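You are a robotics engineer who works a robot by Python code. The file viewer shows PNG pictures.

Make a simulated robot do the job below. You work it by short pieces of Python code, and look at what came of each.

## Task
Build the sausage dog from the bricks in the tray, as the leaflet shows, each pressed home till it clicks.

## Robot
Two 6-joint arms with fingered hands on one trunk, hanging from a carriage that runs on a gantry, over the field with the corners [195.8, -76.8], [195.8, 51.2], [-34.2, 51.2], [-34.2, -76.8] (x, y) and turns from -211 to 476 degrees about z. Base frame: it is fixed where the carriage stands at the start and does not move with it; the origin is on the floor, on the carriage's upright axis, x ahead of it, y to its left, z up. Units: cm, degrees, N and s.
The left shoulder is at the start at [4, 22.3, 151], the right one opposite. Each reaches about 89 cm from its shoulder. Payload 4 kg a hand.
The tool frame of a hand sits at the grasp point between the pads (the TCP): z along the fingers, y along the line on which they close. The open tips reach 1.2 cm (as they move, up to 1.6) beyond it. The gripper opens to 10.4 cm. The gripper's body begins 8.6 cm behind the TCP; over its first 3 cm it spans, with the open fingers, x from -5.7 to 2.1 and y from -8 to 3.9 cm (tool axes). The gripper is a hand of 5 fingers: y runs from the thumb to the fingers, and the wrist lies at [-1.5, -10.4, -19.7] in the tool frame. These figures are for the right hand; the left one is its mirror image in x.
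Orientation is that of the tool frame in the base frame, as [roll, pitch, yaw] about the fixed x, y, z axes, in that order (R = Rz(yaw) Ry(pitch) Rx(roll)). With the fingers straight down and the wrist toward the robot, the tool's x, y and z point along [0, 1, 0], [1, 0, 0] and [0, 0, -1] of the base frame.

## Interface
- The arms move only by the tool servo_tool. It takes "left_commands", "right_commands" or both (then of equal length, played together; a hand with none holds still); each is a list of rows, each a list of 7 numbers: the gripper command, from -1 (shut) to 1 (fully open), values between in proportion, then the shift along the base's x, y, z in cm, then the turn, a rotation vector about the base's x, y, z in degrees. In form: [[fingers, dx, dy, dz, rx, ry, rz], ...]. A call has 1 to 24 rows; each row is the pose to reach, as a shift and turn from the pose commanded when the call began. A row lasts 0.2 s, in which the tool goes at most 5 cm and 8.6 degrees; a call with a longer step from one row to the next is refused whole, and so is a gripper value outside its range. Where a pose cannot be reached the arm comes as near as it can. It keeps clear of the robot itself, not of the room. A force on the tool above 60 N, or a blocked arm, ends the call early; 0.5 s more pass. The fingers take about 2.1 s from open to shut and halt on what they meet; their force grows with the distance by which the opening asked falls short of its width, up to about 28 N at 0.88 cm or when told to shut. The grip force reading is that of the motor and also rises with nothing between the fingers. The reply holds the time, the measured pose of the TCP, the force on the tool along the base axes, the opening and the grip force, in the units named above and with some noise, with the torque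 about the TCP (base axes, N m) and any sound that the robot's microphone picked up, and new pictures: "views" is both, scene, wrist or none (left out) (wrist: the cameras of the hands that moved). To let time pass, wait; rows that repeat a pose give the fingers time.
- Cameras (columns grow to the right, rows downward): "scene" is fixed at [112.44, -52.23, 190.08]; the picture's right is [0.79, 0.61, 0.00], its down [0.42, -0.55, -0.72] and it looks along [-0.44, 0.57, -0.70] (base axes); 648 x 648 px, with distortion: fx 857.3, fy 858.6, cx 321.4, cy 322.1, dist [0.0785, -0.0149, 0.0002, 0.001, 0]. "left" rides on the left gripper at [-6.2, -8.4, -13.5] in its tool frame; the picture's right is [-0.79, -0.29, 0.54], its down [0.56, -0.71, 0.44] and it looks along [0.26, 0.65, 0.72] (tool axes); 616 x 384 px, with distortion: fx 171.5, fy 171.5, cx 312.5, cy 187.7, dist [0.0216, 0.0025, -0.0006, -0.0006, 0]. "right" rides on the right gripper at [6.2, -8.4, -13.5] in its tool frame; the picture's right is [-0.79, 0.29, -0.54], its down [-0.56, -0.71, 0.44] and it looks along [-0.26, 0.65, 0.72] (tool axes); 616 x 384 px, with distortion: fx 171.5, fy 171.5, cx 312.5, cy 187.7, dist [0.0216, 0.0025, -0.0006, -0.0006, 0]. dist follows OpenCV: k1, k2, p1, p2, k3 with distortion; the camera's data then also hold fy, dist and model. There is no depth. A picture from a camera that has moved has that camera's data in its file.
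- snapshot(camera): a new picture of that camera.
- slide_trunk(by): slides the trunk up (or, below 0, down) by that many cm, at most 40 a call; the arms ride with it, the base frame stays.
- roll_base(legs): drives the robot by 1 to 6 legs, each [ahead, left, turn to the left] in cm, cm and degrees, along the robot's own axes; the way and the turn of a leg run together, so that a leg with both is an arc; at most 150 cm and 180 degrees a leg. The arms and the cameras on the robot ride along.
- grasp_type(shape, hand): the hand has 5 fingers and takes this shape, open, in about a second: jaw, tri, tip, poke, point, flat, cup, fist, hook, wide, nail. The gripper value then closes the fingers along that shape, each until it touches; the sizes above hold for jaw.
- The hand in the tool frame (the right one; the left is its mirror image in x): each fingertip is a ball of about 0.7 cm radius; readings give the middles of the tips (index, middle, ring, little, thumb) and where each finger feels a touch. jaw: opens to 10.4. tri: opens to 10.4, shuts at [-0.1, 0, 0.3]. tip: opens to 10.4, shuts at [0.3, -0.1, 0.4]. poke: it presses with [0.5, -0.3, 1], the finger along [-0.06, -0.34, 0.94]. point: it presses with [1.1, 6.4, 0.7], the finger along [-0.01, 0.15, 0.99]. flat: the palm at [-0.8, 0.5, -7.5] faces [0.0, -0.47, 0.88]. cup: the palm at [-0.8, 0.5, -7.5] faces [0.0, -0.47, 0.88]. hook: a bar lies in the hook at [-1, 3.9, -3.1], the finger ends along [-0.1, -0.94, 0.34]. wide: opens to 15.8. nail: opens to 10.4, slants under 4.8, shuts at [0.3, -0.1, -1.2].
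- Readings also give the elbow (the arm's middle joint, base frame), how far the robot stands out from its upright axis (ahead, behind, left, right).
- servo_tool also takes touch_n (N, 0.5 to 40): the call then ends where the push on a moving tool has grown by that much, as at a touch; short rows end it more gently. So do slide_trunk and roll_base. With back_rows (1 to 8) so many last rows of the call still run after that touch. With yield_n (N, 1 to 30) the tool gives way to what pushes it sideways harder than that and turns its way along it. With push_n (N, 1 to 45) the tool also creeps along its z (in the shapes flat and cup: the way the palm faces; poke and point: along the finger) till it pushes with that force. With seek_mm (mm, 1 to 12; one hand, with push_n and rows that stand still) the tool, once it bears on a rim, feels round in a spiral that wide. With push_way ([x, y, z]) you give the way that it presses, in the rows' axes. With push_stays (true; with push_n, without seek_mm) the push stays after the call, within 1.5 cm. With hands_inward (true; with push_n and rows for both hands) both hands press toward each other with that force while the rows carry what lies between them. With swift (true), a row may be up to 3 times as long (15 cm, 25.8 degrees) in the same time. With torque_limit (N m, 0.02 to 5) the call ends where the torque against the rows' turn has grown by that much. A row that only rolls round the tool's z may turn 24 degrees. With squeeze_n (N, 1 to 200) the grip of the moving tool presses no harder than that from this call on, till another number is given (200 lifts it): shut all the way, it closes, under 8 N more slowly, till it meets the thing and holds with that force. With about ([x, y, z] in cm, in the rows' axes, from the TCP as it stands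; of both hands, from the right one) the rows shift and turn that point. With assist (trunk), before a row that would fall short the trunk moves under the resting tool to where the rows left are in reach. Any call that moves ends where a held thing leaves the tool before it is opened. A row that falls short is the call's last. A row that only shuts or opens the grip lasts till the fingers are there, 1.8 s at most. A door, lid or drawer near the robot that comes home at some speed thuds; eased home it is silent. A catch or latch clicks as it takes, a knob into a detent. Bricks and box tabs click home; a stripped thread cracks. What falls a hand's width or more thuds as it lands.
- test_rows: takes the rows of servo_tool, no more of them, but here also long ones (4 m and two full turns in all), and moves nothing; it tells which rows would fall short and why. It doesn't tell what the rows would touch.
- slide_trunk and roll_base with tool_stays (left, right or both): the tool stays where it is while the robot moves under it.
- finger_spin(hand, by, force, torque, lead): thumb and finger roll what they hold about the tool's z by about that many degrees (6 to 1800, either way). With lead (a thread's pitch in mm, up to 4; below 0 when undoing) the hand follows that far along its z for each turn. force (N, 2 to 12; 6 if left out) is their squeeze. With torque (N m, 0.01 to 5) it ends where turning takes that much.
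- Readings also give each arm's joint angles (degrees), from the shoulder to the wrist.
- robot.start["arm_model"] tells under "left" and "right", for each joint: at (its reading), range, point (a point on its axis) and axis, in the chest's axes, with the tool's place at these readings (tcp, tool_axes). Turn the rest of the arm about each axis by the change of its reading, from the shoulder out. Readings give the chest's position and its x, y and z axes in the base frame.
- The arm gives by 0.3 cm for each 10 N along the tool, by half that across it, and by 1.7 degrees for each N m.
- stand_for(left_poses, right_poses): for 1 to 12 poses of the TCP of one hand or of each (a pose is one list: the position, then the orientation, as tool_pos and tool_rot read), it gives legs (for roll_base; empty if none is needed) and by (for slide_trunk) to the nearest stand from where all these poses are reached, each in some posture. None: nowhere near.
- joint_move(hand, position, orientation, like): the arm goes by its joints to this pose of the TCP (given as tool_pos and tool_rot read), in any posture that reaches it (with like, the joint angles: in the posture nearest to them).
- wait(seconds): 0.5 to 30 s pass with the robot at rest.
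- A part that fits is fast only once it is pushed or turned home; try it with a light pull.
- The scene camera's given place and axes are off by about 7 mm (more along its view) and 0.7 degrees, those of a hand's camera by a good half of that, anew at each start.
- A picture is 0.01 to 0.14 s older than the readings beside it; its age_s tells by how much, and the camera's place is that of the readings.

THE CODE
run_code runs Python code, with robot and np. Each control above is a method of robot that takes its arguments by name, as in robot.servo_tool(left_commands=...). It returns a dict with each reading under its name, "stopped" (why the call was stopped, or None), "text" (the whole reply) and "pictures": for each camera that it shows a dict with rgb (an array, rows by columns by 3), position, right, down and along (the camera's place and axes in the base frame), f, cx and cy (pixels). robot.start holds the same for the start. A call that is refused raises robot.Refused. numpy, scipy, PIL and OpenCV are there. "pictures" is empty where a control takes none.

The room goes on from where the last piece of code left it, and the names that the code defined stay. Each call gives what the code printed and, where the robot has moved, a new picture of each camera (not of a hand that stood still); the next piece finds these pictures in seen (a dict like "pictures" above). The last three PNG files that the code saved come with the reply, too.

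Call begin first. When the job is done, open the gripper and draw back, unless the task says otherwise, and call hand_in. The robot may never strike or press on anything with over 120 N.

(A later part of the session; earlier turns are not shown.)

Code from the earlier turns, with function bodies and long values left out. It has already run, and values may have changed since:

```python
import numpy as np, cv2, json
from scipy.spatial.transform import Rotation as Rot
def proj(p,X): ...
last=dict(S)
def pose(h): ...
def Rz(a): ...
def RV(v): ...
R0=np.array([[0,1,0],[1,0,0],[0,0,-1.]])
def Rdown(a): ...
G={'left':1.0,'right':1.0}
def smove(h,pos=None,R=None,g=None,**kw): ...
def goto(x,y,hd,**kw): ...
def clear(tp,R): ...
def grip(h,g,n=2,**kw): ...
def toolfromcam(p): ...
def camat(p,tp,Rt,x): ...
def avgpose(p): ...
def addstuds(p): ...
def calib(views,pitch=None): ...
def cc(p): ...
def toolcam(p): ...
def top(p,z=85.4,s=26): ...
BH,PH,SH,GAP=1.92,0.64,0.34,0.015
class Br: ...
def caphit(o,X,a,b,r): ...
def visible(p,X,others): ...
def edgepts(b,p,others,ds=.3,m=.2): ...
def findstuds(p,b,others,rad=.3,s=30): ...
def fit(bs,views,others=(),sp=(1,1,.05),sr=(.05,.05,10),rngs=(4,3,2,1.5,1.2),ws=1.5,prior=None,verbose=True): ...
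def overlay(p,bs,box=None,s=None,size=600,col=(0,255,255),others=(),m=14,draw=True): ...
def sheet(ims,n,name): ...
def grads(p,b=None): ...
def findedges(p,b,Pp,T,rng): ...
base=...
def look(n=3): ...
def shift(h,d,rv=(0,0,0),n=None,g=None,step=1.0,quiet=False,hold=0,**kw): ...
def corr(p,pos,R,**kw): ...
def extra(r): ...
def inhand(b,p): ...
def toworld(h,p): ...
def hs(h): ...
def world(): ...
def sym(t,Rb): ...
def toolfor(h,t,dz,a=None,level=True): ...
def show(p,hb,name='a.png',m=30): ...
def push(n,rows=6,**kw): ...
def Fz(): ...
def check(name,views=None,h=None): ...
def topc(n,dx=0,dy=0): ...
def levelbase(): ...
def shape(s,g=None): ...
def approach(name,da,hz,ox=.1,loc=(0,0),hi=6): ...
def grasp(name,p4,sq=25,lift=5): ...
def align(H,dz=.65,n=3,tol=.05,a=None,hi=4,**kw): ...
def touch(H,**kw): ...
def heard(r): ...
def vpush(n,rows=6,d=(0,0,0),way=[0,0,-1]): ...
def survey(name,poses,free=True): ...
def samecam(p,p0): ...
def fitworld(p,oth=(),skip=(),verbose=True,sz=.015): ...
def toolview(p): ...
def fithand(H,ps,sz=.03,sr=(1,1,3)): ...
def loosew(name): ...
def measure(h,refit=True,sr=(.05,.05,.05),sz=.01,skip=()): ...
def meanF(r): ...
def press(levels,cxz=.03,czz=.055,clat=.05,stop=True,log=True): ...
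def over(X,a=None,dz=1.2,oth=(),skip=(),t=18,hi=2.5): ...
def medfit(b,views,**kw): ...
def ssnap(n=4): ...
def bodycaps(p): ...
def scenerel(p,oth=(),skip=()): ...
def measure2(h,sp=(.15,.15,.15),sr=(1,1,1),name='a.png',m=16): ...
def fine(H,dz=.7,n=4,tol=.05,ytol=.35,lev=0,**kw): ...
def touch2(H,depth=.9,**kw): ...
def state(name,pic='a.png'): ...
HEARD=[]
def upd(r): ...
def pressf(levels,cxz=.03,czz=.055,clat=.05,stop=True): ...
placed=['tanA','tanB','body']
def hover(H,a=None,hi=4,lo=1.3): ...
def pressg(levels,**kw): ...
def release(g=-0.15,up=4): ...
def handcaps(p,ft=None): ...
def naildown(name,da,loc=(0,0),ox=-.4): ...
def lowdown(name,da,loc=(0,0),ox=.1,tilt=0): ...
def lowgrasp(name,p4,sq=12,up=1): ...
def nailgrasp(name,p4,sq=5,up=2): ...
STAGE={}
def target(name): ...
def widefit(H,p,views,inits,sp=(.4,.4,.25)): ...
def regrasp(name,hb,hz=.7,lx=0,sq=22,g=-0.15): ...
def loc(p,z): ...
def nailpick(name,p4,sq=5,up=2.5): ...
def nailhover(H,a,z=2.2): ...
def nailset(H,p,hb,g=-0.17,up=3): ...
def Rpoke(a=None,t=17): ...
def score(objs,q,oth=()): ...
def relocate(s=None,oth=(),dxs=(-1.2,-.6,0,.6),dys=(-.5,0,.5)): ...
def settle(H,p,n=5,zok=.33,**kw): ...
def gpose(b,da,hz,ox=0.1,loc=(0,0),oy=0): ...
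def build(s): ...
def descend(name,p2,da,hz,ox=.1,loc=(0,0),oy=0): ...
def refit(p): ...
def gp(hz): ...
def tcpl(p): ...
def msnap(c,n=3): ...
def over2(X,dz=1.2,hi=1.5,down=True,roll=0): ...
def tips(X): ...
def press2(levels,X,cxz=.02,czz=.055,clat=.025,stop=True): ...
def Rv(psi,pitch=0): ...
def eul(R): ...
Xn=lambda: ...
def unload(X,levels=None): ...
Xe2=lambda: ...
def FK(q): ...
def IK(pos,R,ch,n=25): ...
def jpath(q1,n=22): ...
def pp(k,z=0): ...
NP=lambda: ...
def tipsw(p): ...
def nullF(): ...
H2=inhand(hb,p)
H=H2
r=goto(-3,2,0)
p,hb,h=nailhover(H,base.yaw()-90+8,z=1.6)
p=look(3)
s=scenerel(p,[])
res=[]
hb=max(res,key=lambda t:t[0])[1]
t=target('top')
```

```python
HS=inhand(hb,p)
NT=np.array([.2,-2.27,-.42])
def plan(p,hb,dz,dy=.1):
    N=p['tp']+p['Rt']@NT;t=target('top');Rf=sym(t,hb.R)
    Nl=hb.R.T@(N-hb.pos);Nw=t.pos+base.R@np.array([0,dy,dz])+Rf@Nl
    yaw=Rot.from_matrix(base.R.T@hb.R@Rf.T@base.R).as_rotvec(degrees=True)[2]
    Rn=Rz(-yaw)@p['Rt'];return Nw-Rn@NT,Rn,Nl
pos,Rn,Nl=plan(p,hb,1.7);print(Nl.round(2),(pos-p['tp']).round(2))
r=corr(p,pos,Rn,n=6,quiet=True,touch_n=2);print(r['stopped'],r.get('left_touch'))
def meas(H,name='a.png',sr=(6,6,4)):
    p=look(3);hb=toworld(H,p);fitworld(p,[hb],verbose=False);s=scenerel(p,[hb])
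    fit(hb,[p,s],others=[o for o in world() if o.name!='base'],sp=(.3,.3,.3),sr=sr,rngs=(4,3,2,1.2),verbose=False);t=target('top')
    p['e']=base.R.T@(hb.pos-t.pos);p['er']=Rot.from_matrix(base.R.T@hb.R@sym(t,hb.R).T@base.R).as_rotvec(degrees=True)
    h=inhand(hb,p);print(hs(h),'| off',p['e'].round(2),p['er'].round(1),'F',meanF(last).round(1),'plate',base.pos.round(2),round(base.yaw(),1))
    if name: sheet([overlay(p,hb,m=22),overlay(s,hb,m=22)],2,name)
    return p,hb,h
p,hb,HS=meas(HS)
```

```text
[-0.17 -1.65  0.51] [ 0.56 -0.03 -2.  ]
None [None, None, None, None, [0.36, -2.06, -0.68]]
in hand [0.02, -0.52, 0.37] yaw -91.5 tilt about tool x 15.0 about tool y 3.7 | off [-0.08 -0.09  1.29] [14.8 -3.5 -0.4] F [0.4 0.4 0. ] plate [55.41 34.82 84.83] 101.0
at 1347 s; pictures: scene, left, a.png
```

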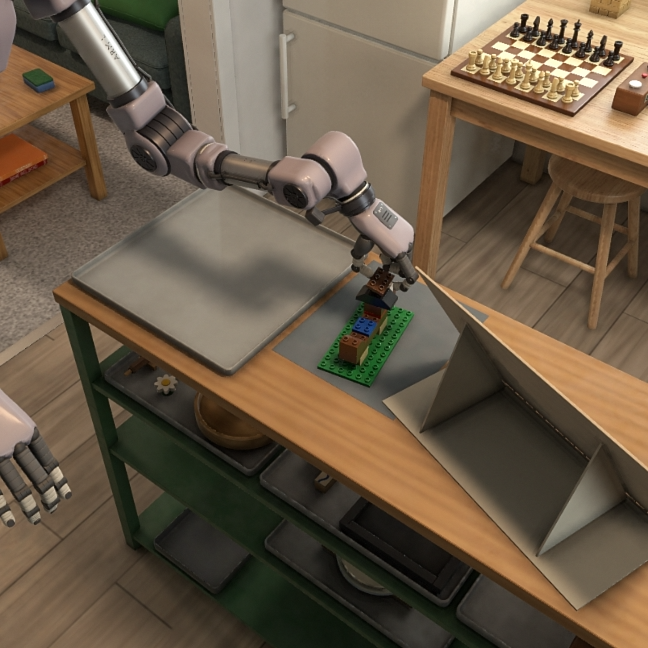

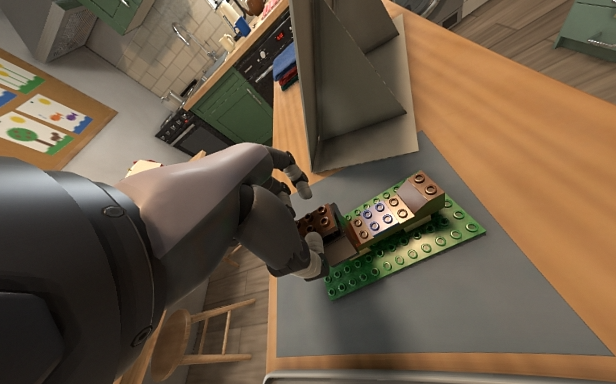

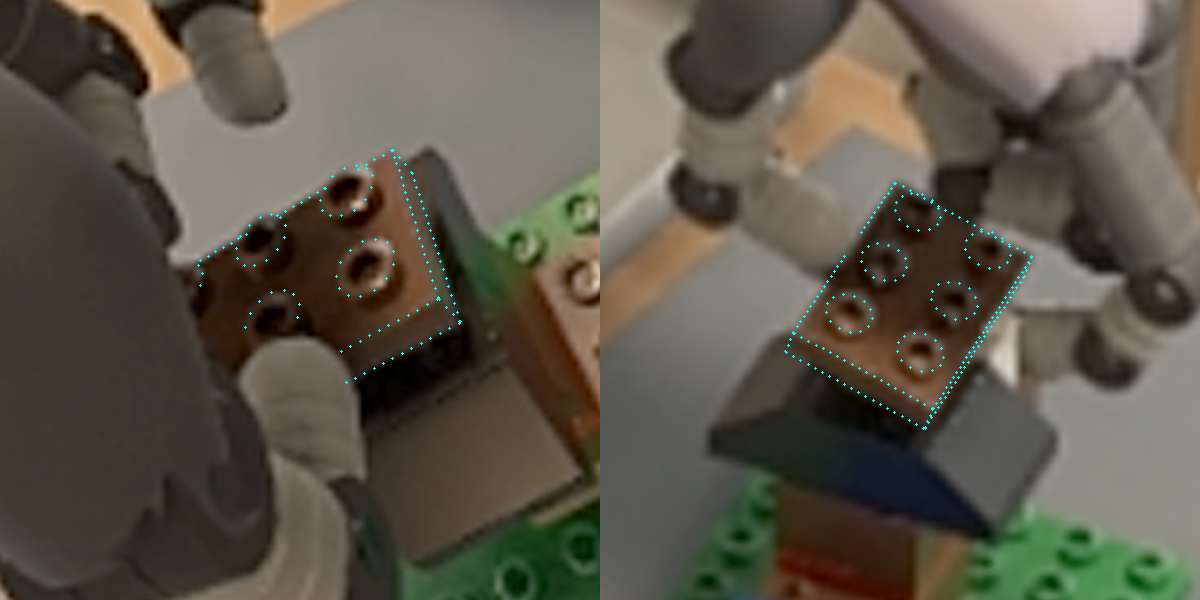

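```python
print(last['left_fingertips'],last['left_gripper_width'],G)
NT=p['Rt'].T@(hb.W(Nl)[0]-p['tp']);print(NT.round(2))
pos,Rn,_=plan(p,hb,1.2,dy=.1);r=corr(p,pos,Rn,n=3,quiet=True,touch_n=2)
r=shift('left',[0,0,-.8],n=10,touch_n=1.5,quiet=True);print(r['stopped'],r.get('left_touch'),last['left_fingertips'],last['left_gripper_width'])
H0=HS.copy();Rr=RV([-12,0,0]);H0.pos=NT+Rr@(HS.pos-NT);H0.R=Rr@HS.R;print(hs(H0))
Rr=RV([12,0,0]);H1=HS.copy();H1.pos=NT+Rr@(HS.pos-NT);H1.R=Rr@HS.R;print(hs(H1))
Hf=H0 if abs(H0.R[2,2])>abs(H1.R[2,2]) else H1
p,hb,HS=meas(Hf)
```

```text
[[-0.87, 2.83, -1.18], [1.01, -0.4, -4.7], [2.61, -0.66, -5.45], [4.18, -0.99, -6.13], [-0.15, -2.4, -1.46]] 4.1 {'left': -0.17, 'right': 1.0}
[ 0.17 -1.97 -0.56]
None [None, None, None, None, [0.03, -1.99, -0.75]] [[-0.87, 2.83, -1.18], [1.01, -0.4, -4.7], [2.61, -0.66, -5.45], [4.18, -0.99, -6.13], [-0.15, -2.4, -1.46]] 4.04
in hand [0.02, -0.36, 0.05] yaw -90.7 tilt about tool x 3.0 about tool y 3.6
in hand [0.02, -0.75, 0.66] yaw -92.3 tilt about tool x 27.0 about tool y 4.1
in hand [0.01, -0.17, -0.01] yaw -90.8 tilt about tool x -1.9 about tool y 2.4 | off [0.08 0.02 0.4 ] [-2.1 -2.4  0.2] F [-0.1  0.2  0.2] plate [55.53 34.9  84.86] 101.0
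at 1351 s; pictures: scene, left, a.png
```

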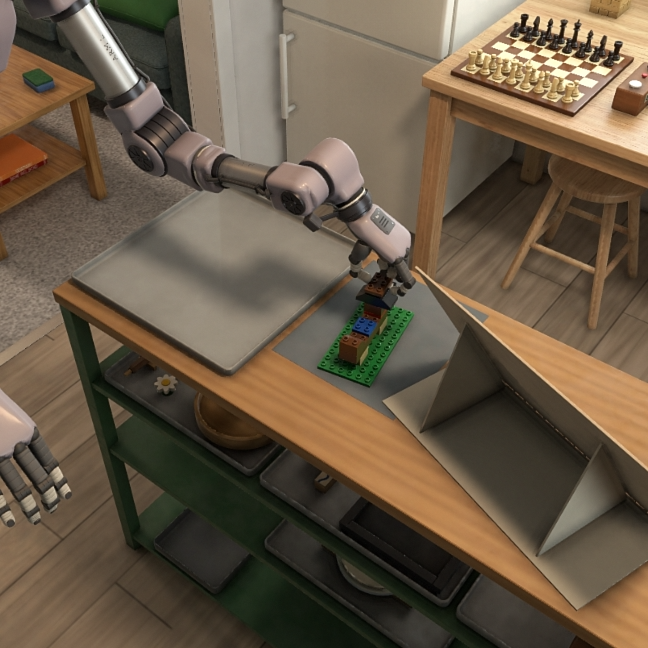

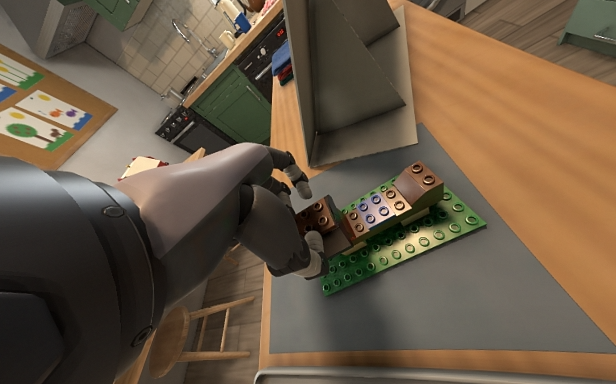

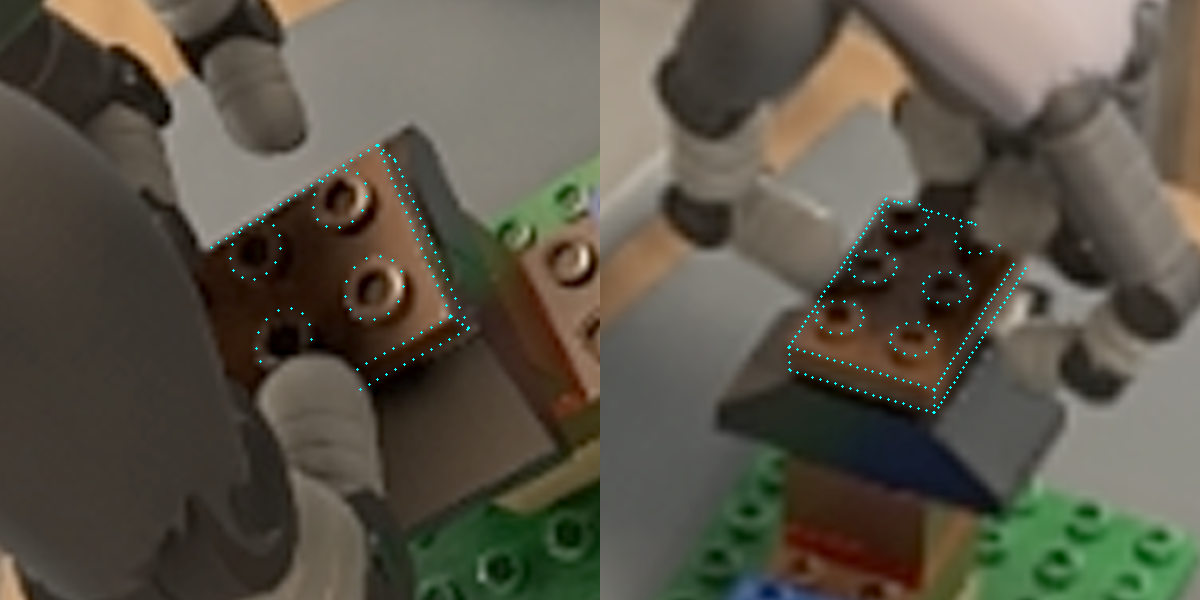

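```python
W0=hb.copy()
r=shift('left',-p['Rt'][:,1]*.32,n=4,quiet=True,touch_n=2);print(r['stopped'],r.get('left_touch'),last['left_fingertips'],last['left_gripper_width'])
Hm=HS.copy();Hm.pos=HS.pos+[0,.16,0]
p,hb,HS=meas(Hm)
```

```text
None [None, None, None, None, [0.21, -1.88, -0.61]] [[-0.87, 2.83, -1.18], [1.01, -0.4, -4.7], [2.61, -0.66, -5.45], [4.18, -0.99, -6.13], [-0.15, -2.4, -1.46]] 4.05
in hand [-0.03, -0.24, -0.05] yaw -90.9 tilt about tool x 0.1 about tool y 2.5 | off [0.04 0.31 0.46] [-0.1 -2.4  0.2] F [0.2 0.3 0.1] plate [55.39 34.82 84.83] 101.0
at 1353 s; pictures: scene, a.png
```

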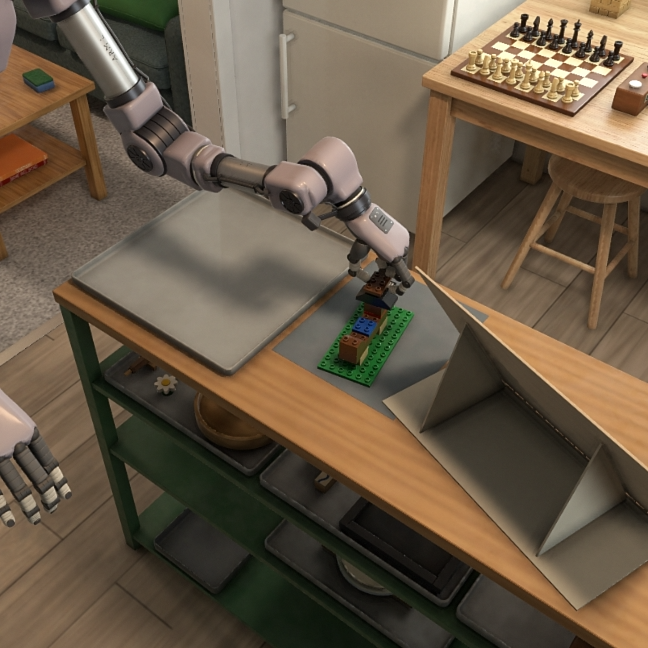

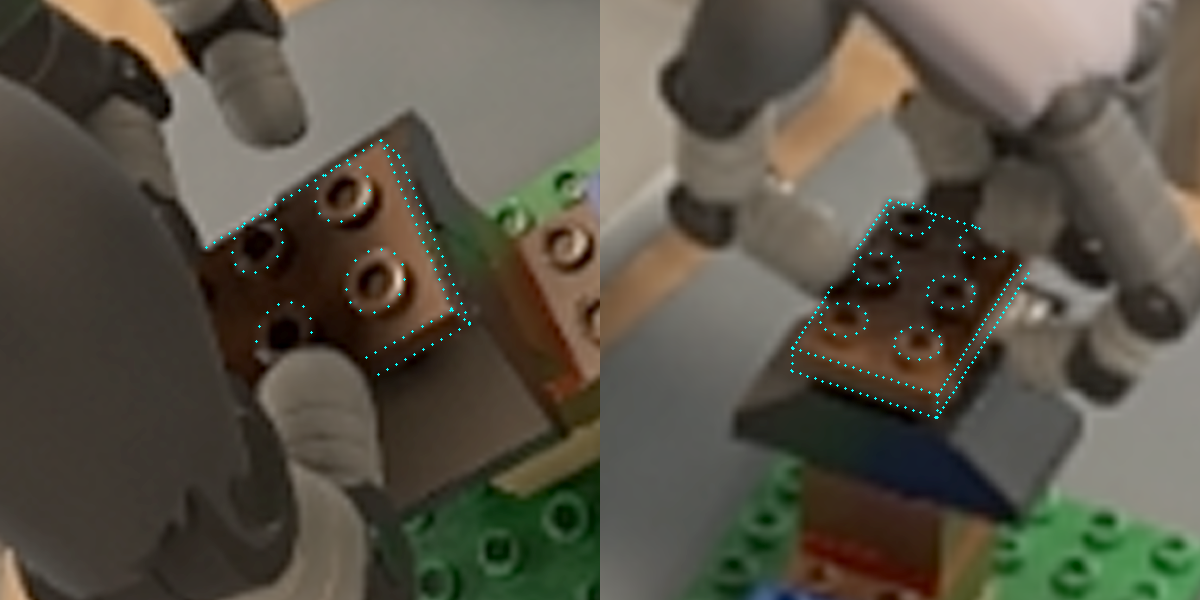

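```python
r=shift('left',base.R@np.array([0,-.15,-.03]),n=2,quiet=True,touch_n=2)
NT=np.array([.17,-1.9,-.62])
def rollN(th,d=(0,0,0),n=4,**kw):
    tp,Rt=pose('left');v=Rt@NT;rv=base.R[:,0]*th
    return shift('left',v-RV(rv)@v+base.R@np.array(d,float),rv,n=n,quiet=True,**kw)
Wb=hb.copy();Wb.pos=Wb.pos+base.R@np.array([0,-.15,0])
for i in range(3):
    r=rollN(4,touch_n=1.5);print(r['stopped'],r.get('left_touch'),last['left_fingertips'][4],last['left_gripper_width'])
    pq=dict(zip(('tp','Rt'),pose('left')))
    p,hb,HS=meas(inhand(Wb,pq));Wb=hb.copy()
    if r['stopped'] or not r.get('left_touch') or abs(p['e'][1])>.5 or abs(p['er'][0])>9: break
```

```text
None [None, None, None, None, [0.08, -1.91, -0.71]] [-0.15, -2.5, -1.39] 4.05
in hand [-0.08, -0.26, -0.32] yaw -83.3 tilt about tool x -1.7 about tool y 1.6 | off [-0.06  0.22  0.55] [ 1.5 -1.7  7.6] F [-0.1 -0.2  0.3] plate [55.37 34.89 84.82] 101.0
None None [-0.16, -2.96, -1.27] 4.19
in hand [0.03, -0.47, -0.16] yaw -89.4 tilt about tool x -8.1 about tool y 1.2 | off [0.1  0.5  0.39] [-0.5 -1.2  1.3] F [ 0.3  0.  -0.3] plate [55.45 34.87 84.84] 101.1
at 1357 s; pictures: scene, left, a.png
```

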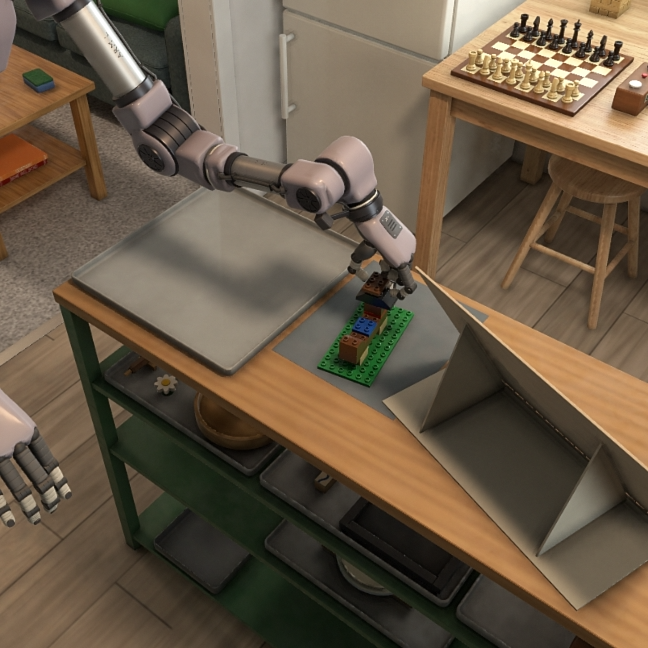

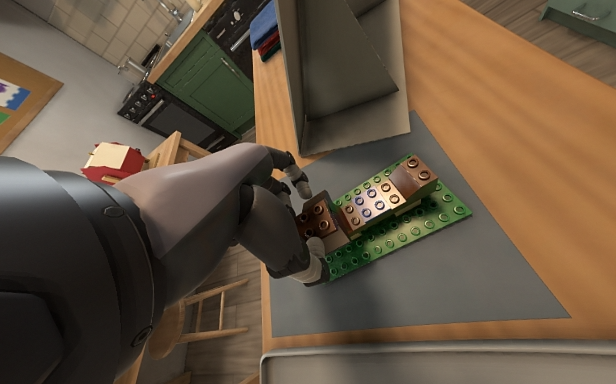

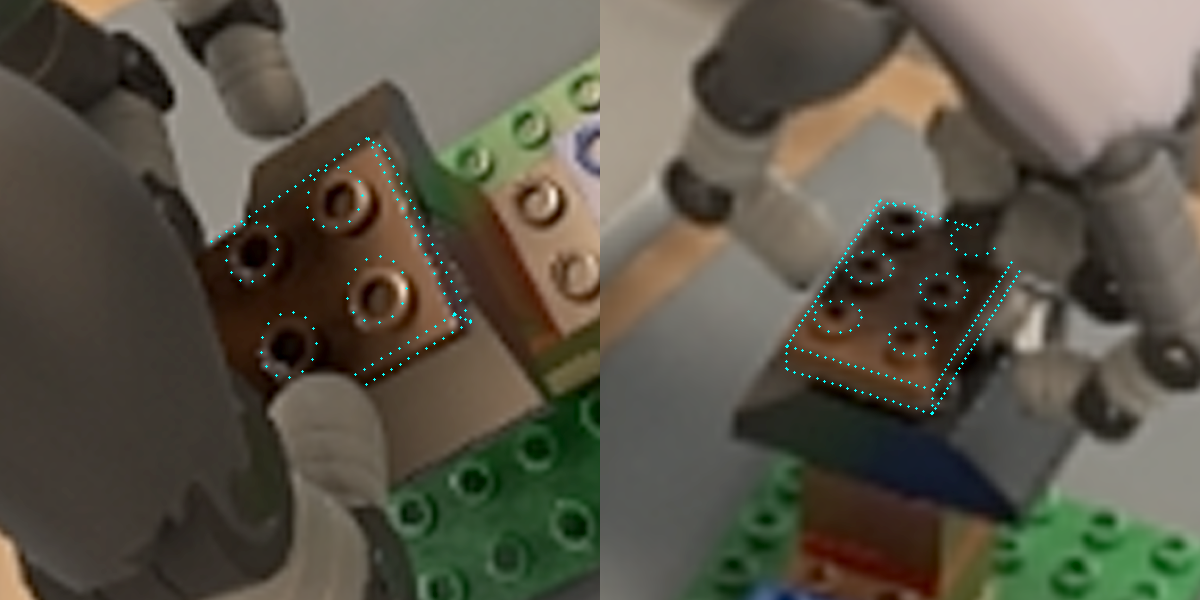

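```python
Wb=hb.copy()
r=shift('left',base.R@np.array([0,.15,.6]),n=4,quiet=True,touch_n=2);print(r['stopped'],r.get('left_touch'))
pq=dict(zip(('tp','Rt'),pose('left')));p,hb,HS=meas(inhand(Wb,pq),'b.png')
if p['e'][2]<.55 and not r.get('left_touch'):
    r=shift('left',[0,0,4],step=.7,quiet=True)
    r=smove('left',pose('left')[0]+[0,0,1],Rdown(base.yaw()-90+10.5),quiet=True)
    shape('tip',-.22)
    Wb=hb.copy();pq=dict(zip(('tp','Rt'),pose('left')));p,hb,HS=meas(inhand(Wb,pq),sr=(2,2,3));print(last['left_fingertips'])
```

```text
None None
in hand [0.05, -0.28, 0.41] yaw -92.0 tilt about tool x -7.9 about tool y 1.8 | off [0.14 0.53 0.36] [-0.2 -1.8 -1.3] F [ 0.   0.6 -0.5] plate [55.37 34.88 84.82] 101.1
in hand [-0.03, -0.41, 5.39] yaw -101.5 tilt about tool x -0.1 about tool y -0.2 | off [0.07 0.54 0.33] [-0.3 -0.  -1.2] F [-0.  -0.  -0.4] plate [55.46 34.83 84.84] 101.1
[[-0.76, 2.74, 0.4], [1.01, -0.4, -4.7], [2.61, -0.66, -5.45], [4.18, -0.99, -6.13], [-0.01, -2.82, 0.34]]
at 1365 s; pictures: scene, left, b.png, a.png
```

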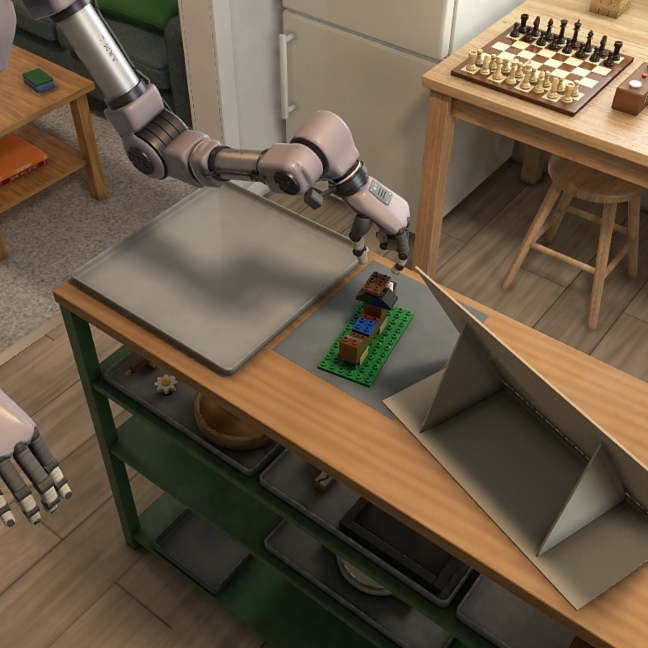

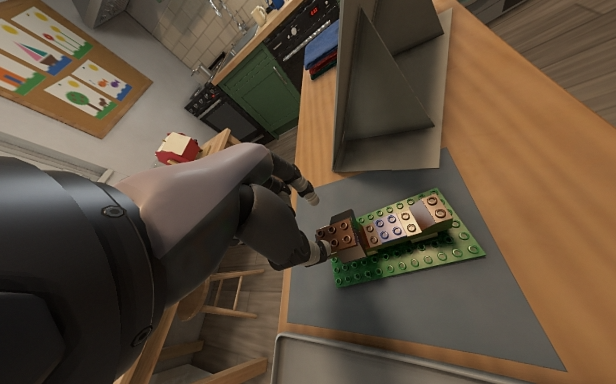

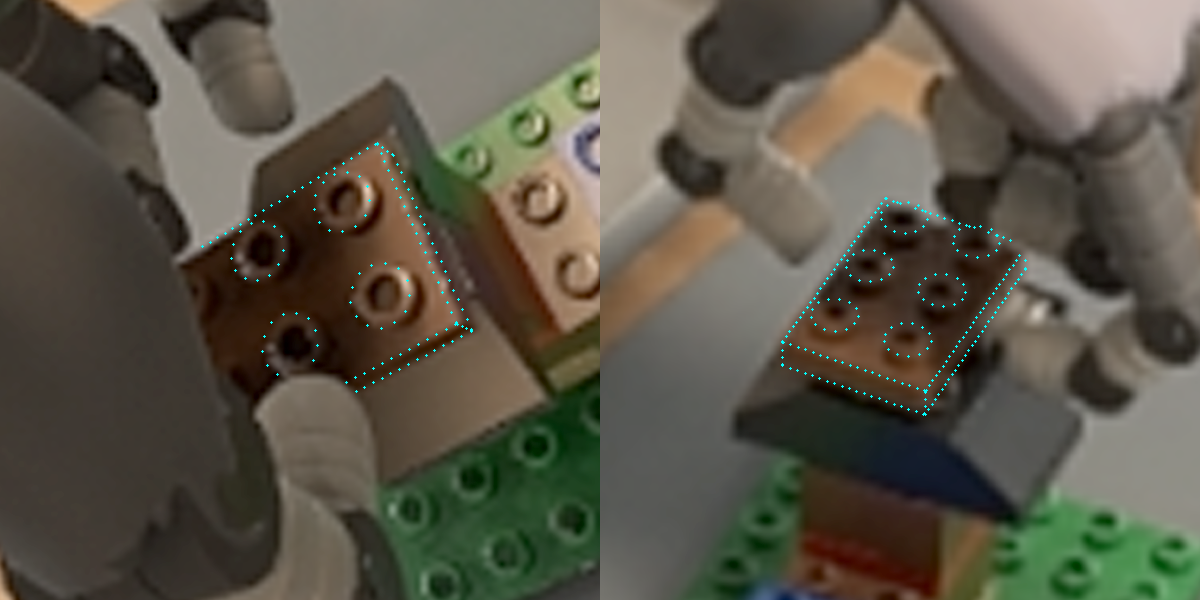

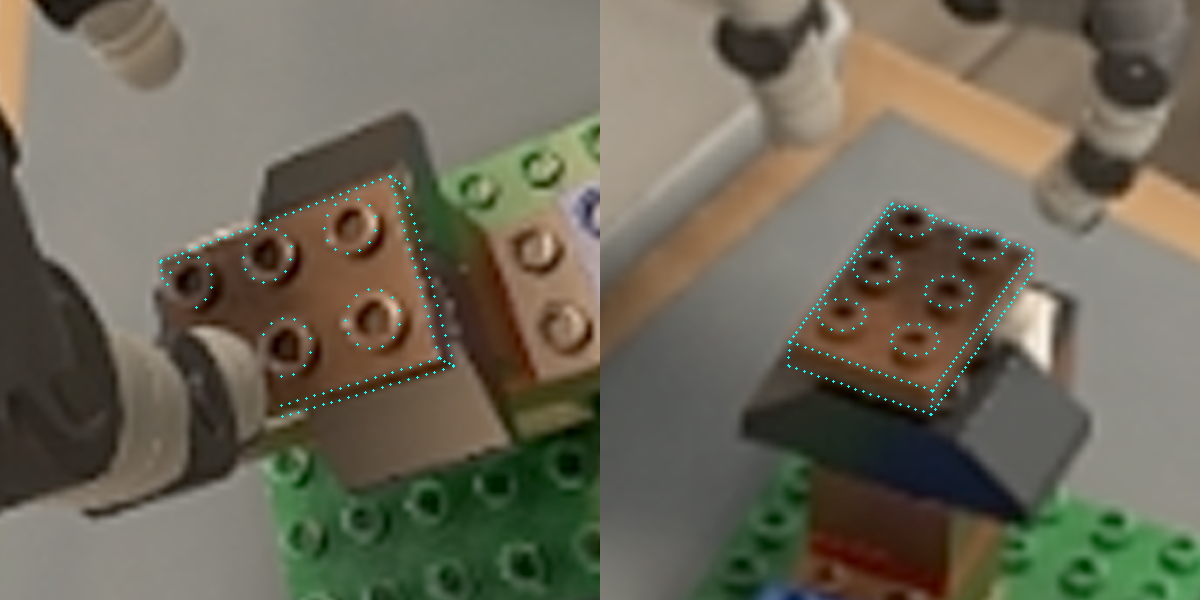

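```python
r=grip('left',-.04,2);print(last['left_fingertips'],last['left_gripper_width'])
rel=np.array([.1,.53,.37])
def cur():
    l=target('top');l.pos=l.pos+base.R@rel;l.R=l.R@Rz(-1.2);return l
def gp2(hz):
    R=Rdown(base.yaw()-90+10);c=target('top').pos+base.R@np.array([.08,.05,.37])
    return c+[0,0,hz]-R[:,0]*(-.28)-R[:,1]*(-.02),R
p=look();fitworld(p,[cur()],verbose=False)
r=corr(p,*gp2(2.6),quiet=True,touch_n=2.5,step=.6)
p=look();fitworld(p,[cur()],verbose=False)
r=corr(p,*gp2(1.1),quiet=True,touch_n=2,step=.2);print(r['stopped'],r.get('left_touch'))
for i in range(2):
    p=look();fitworld(p,[cur()],verbose=False);d=gp2(.92)[0]-p['tp'];print(d.round(2))
    if np.abs(d).max()<.06: break
    r=shift('left',d,quiet=True,touch_n=2);print(r['stopped'],r.get('left_touch'))
pq=dict(zip(('tp','Rt'),pose('left')));p,hb,HS=meas(inhand(cur(),pq),sr=(2,2,3))
```

```text
[[-0.82, 3.12, 0.39], [1.01, -0.4, -4.7], [2.61, -0.66, -5.45], [4.18, -0.99, -6.13], [-0.04, -3.33, 0.33]] 4.93
None None
[-0.04  0.07 -0.18]
None None
[ 0.   -0.03  0.02]
in hand [-0.26, -0.52, 0.93] yaw 78.3 tilt about tool x -0.3 about tool y -0.3 | off [0.05 0.54 0.34] [-0.5  0.1 -1.4] F [-0.1  0.1  0.2] plate [55.48 35.   84.85] 101.0
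at 1372 s; pictures: scene, left, a.png
```

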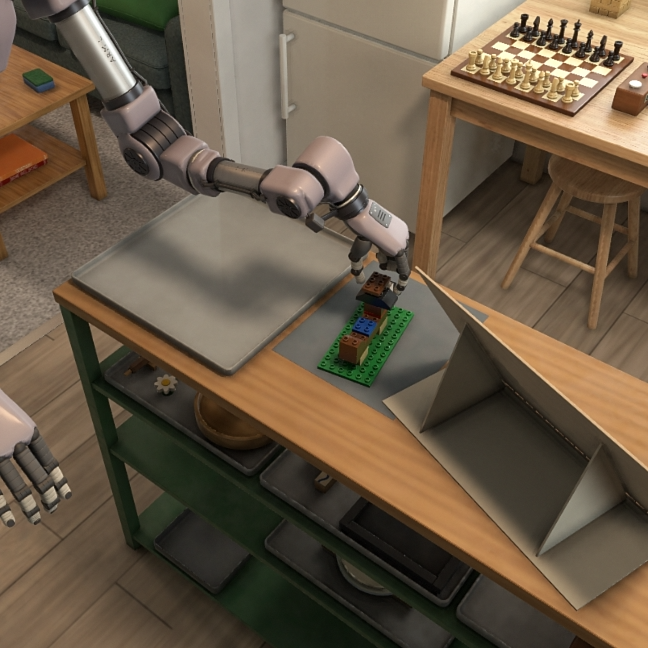

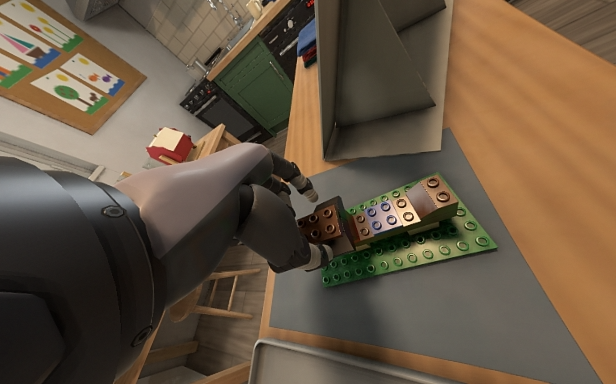

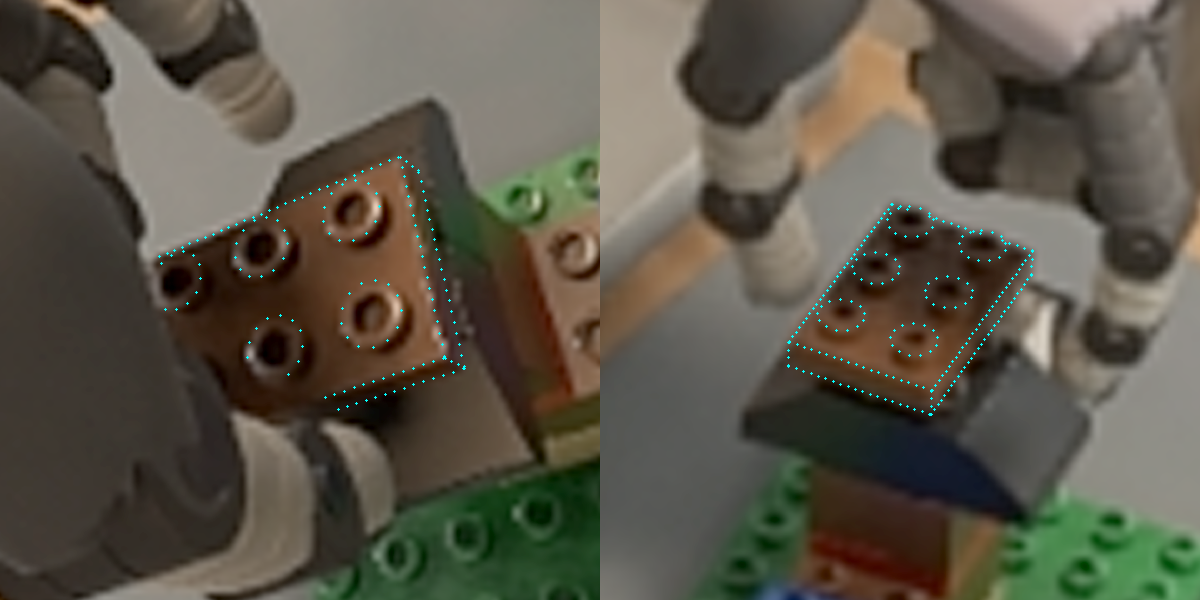

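```python
rows=[[float(g),0,0,0,0,0,0] for g in np.linspace(-.04,-.32,5)[1:]];G['left']=-.32
r=upd(robot.servo_tool(left_commands=rows+[rows[-1]],squeeze_n=10));print(r.get('left_touch'),last['left_fingertips'],last['left_gripper_width'])
Hm=HS.copy();Hm.pos=HS.pos+[0,.25,0];p,hb,HS=meas(Hm,'b.png',sr=(2,2,4))
if abs(p['er'][2])<8 and p['e'][2]<.5:
    r=grip('left',-1,3,squeeze_n=10);extra(r);print(last['left_fingertips'])
    Hm=HS.copy();Hm.pos[1]=-.03;p,hb,HS=meas(Hm,sr=(2,2,4))
```

```text
None [[-0.83, 2.41, 0.42], [0.99, -0.32, -4.75], [2.62, -0.71, -5.63], [4.18, -0.99, -6.13], [-0.02, -2.65, 0.29]] 3.54
in hand [-0.33, -0.08, 0.92] yaw 79.1 tilt about tool x -0.0 about tool y -0.3 | off [0.06 0.1  0.35] [-0.2  0.1 -0.6] F [-0.   0.1  0.2] plate [55.48 35.   84.85] 101.0
left_ft_force: [0.3, 1.0, 0.7] | left_mean force: [-0.14, -0.03, -0.06] | left_ft_torque: [0.03, 0.01, 0.01] | left_gripper_width: 2.92 | left_grip_force: 9.6 | left_touch: [[-0.66, 1.46, 0.42], -, -, -, [-0.03, -1.62, 0.22]] | left joints allow a turn about the tool's z of: [110.0, -110.0] | stops so far: 2
[[-0.73, 2.05, 0.39], [0.99, -0.28, -5.6], [2.71, -0.62, -6.44], [4.17, -1.01, -6.77], [0.09, -2.13, 0.3]]
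in hand [-0.36, 0.07, 0.9] yaw 78.5 tilt about tool x 0.9 about tool y -0.5 | off [0.   0.03 0.37] [ 0.7  0.5 -0.9] F [-0.1 -0.1  0.1] plate [55.53 35.05 84.85] 100.6
at 1377 s; pictures: scene, left, b.png, a.png
```

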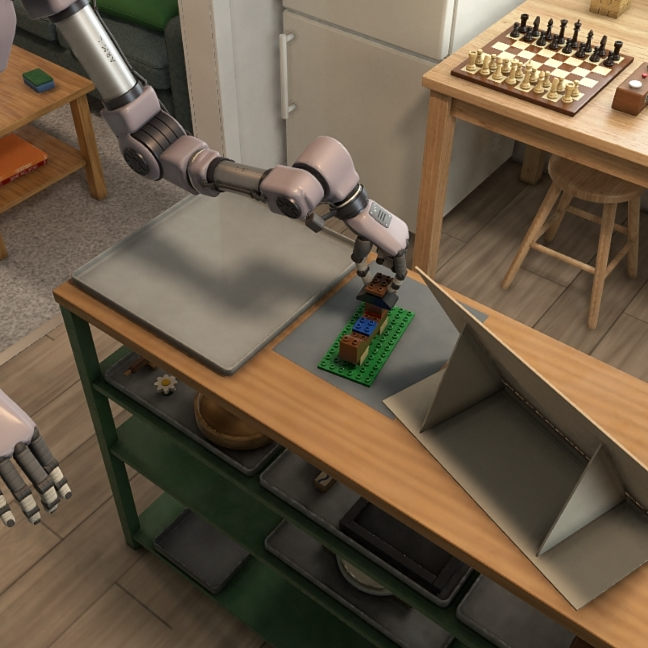

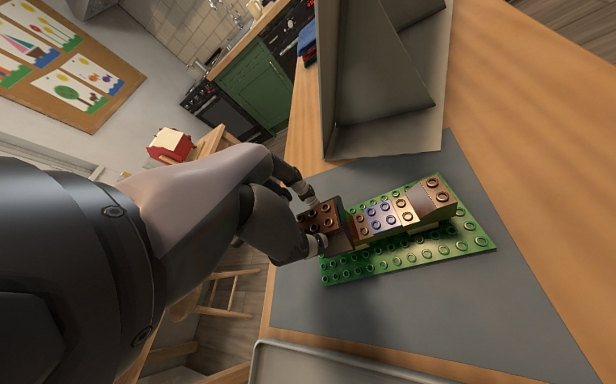

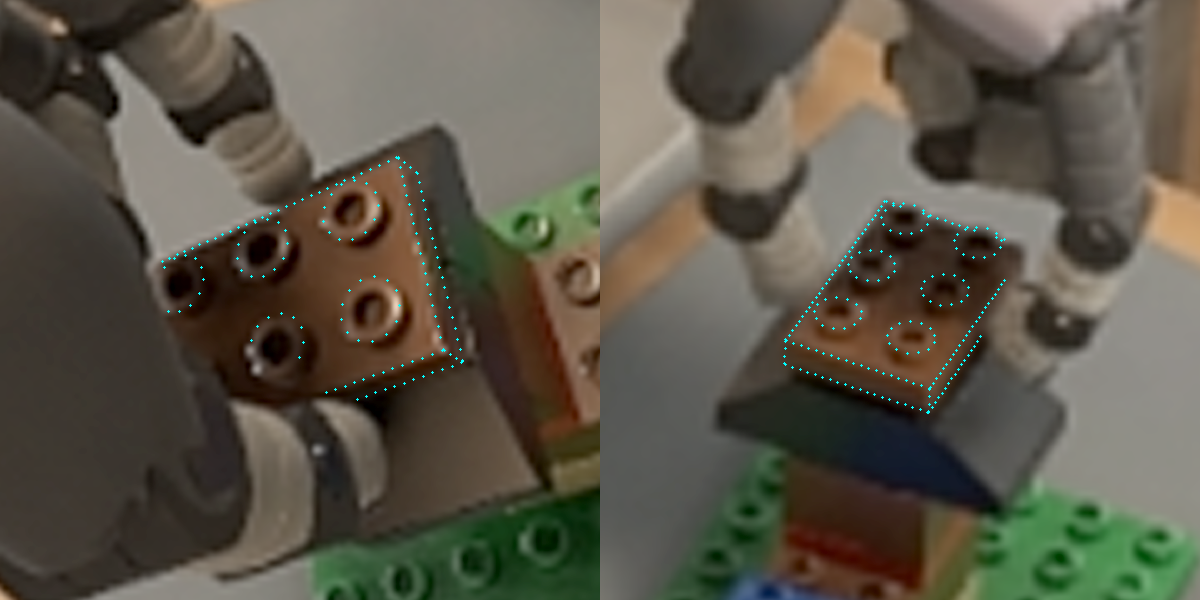

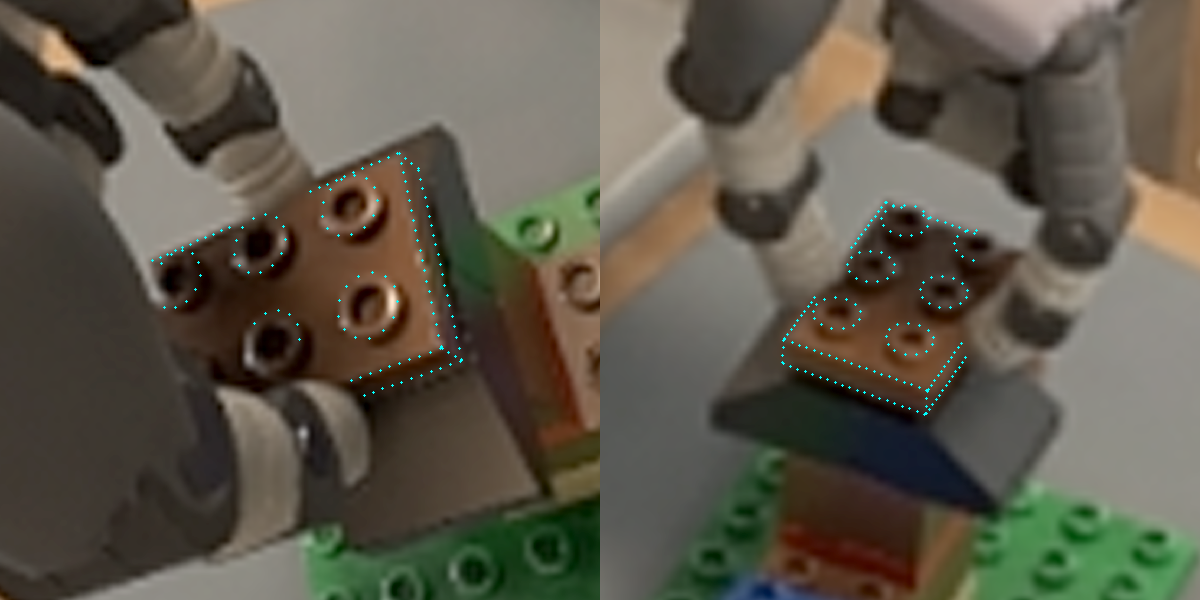

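```python
r=shift('left',[0,0,0],[0,0,.6],n=1,hold=1,quiet=True)
c=pressg([2,4,6],cxz=.02,clat=.025)
p,hb,HS=meas(HS,sr=(2,2,3));print(last['left_touch'],HEARD[-1])
```

```text
2 pos [54.62, 39.13, 95.07] F [-0.2 -0.1  1.4] T [-0.01, -0.03, 0.0] w 2.92 []
4 pos [54.57, 39.11, 95.06] F [0.3 0.8 2.3] T [-0.01, 0.0, 0.0] w 2.86 []
6 pos [54.49, 39.17, 94.87] F [-0.5  0.6  5.9] T [-0.02, -0.01, -0.04] w 2.86 []
in hand [-0.39, 0.1, 0.78] yaw 79.5 tilt about tool x 0.3 about tool y -0.2 | off [-0.01 -0.04  0.27] [0.  0.1 0.3] F [-0.3  0.6  5.8] plate [55.43 34.91 84.85] 101.0
[[-0.63, 1.57, 0.38], None, None, None, [-0.18, -1.61, 0.26]] (1218.5, 'heard: click')
at 1382 s; pictures: scene, a.png
```

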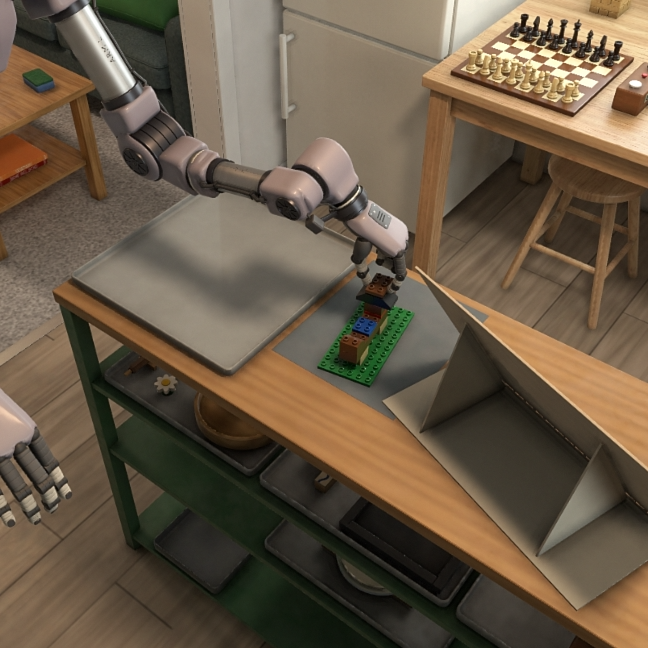

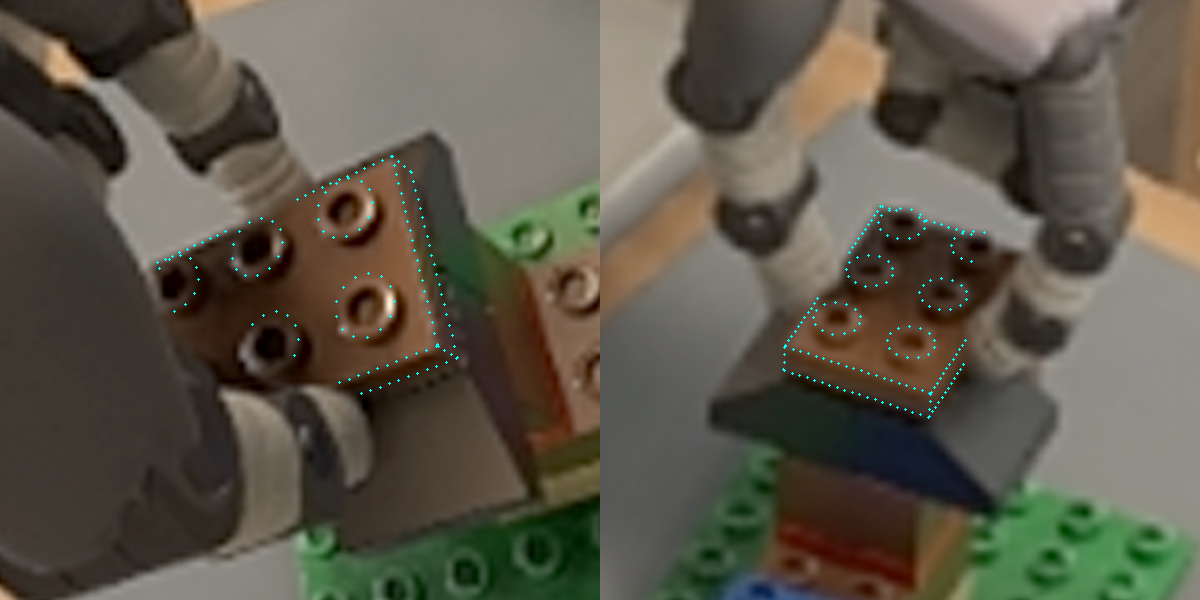

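```python
press([3],cxz=.02,clat=.025,stop=False,log=False);press([1],cxz=.02,clat=.025,stop=False,log=False)
Wb=hb.copy()
r=grip('left',-.2,3);print(r.get('left_touch'));r=shift('left',[0,0,4],step=.6,quiet=True)
pq=dict(zip(('tp','Rt'),pose('left')));p,hb,HS=meas(inhand(Wb,pq),'b.png',sr=(2,2,3))
assert np.hypot(*p['e'][:2])<.12 and p['e'][2]<.4
r=grip('left',-.3,3);r=upd(robot.wait(seconds=.5));ft=np.array(last['left_fingertips']);MID=ft[4].copy();A2=0;print(MID)
STAGE['top']=[0,0,.27]
if 'top' not in placed: placed.append('top')
Xt=lambda:base.W([(7.85-5.5)*1.6,0,base.h+4*BH+2*PH+.27])[0]
p=over2(Xt,dz=1.3)
p=look();s=ssnap();t=target('top');sheet([overlay(p,t,m=22,draw=False),overlay(s,t,m=22,draw=False)],2,'a.png')
```

```text
None
in hand [-0.39, 0.05, 4.86] yaw 79.5 tilt about tool x 0.8 about tool y 0.4 | off [ 0.08 -0.05  0.21] [ 0.8 -0.3  0.3] F [ 0.   0.1 -0.1] plate [55.44 34.91 84.83] 101.1
[ 0.04 -2.64  0.27]
base [55.46, 34.99, 84.84] [0.0, -0.0, 101.1] n 730 med 0.33 sd [0.01, 0.01, 0.01, 0.04, 0.04, 0.05]
left to go [-0.01  0.02  0.08]
stopped in row 9 (left hand): the force on the tool changed by as much as was asked; the commanded pose now lies on the row's line, as far along as the tool got [] [None, None, None, None, [0.13, -2.47, 0.89]]
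tips rel [[-0.96, -5.11, 0.36], [-0.15, -0.15, 0.5]]
at 1397 s; pictures: scene, left, b.png, a.png
```

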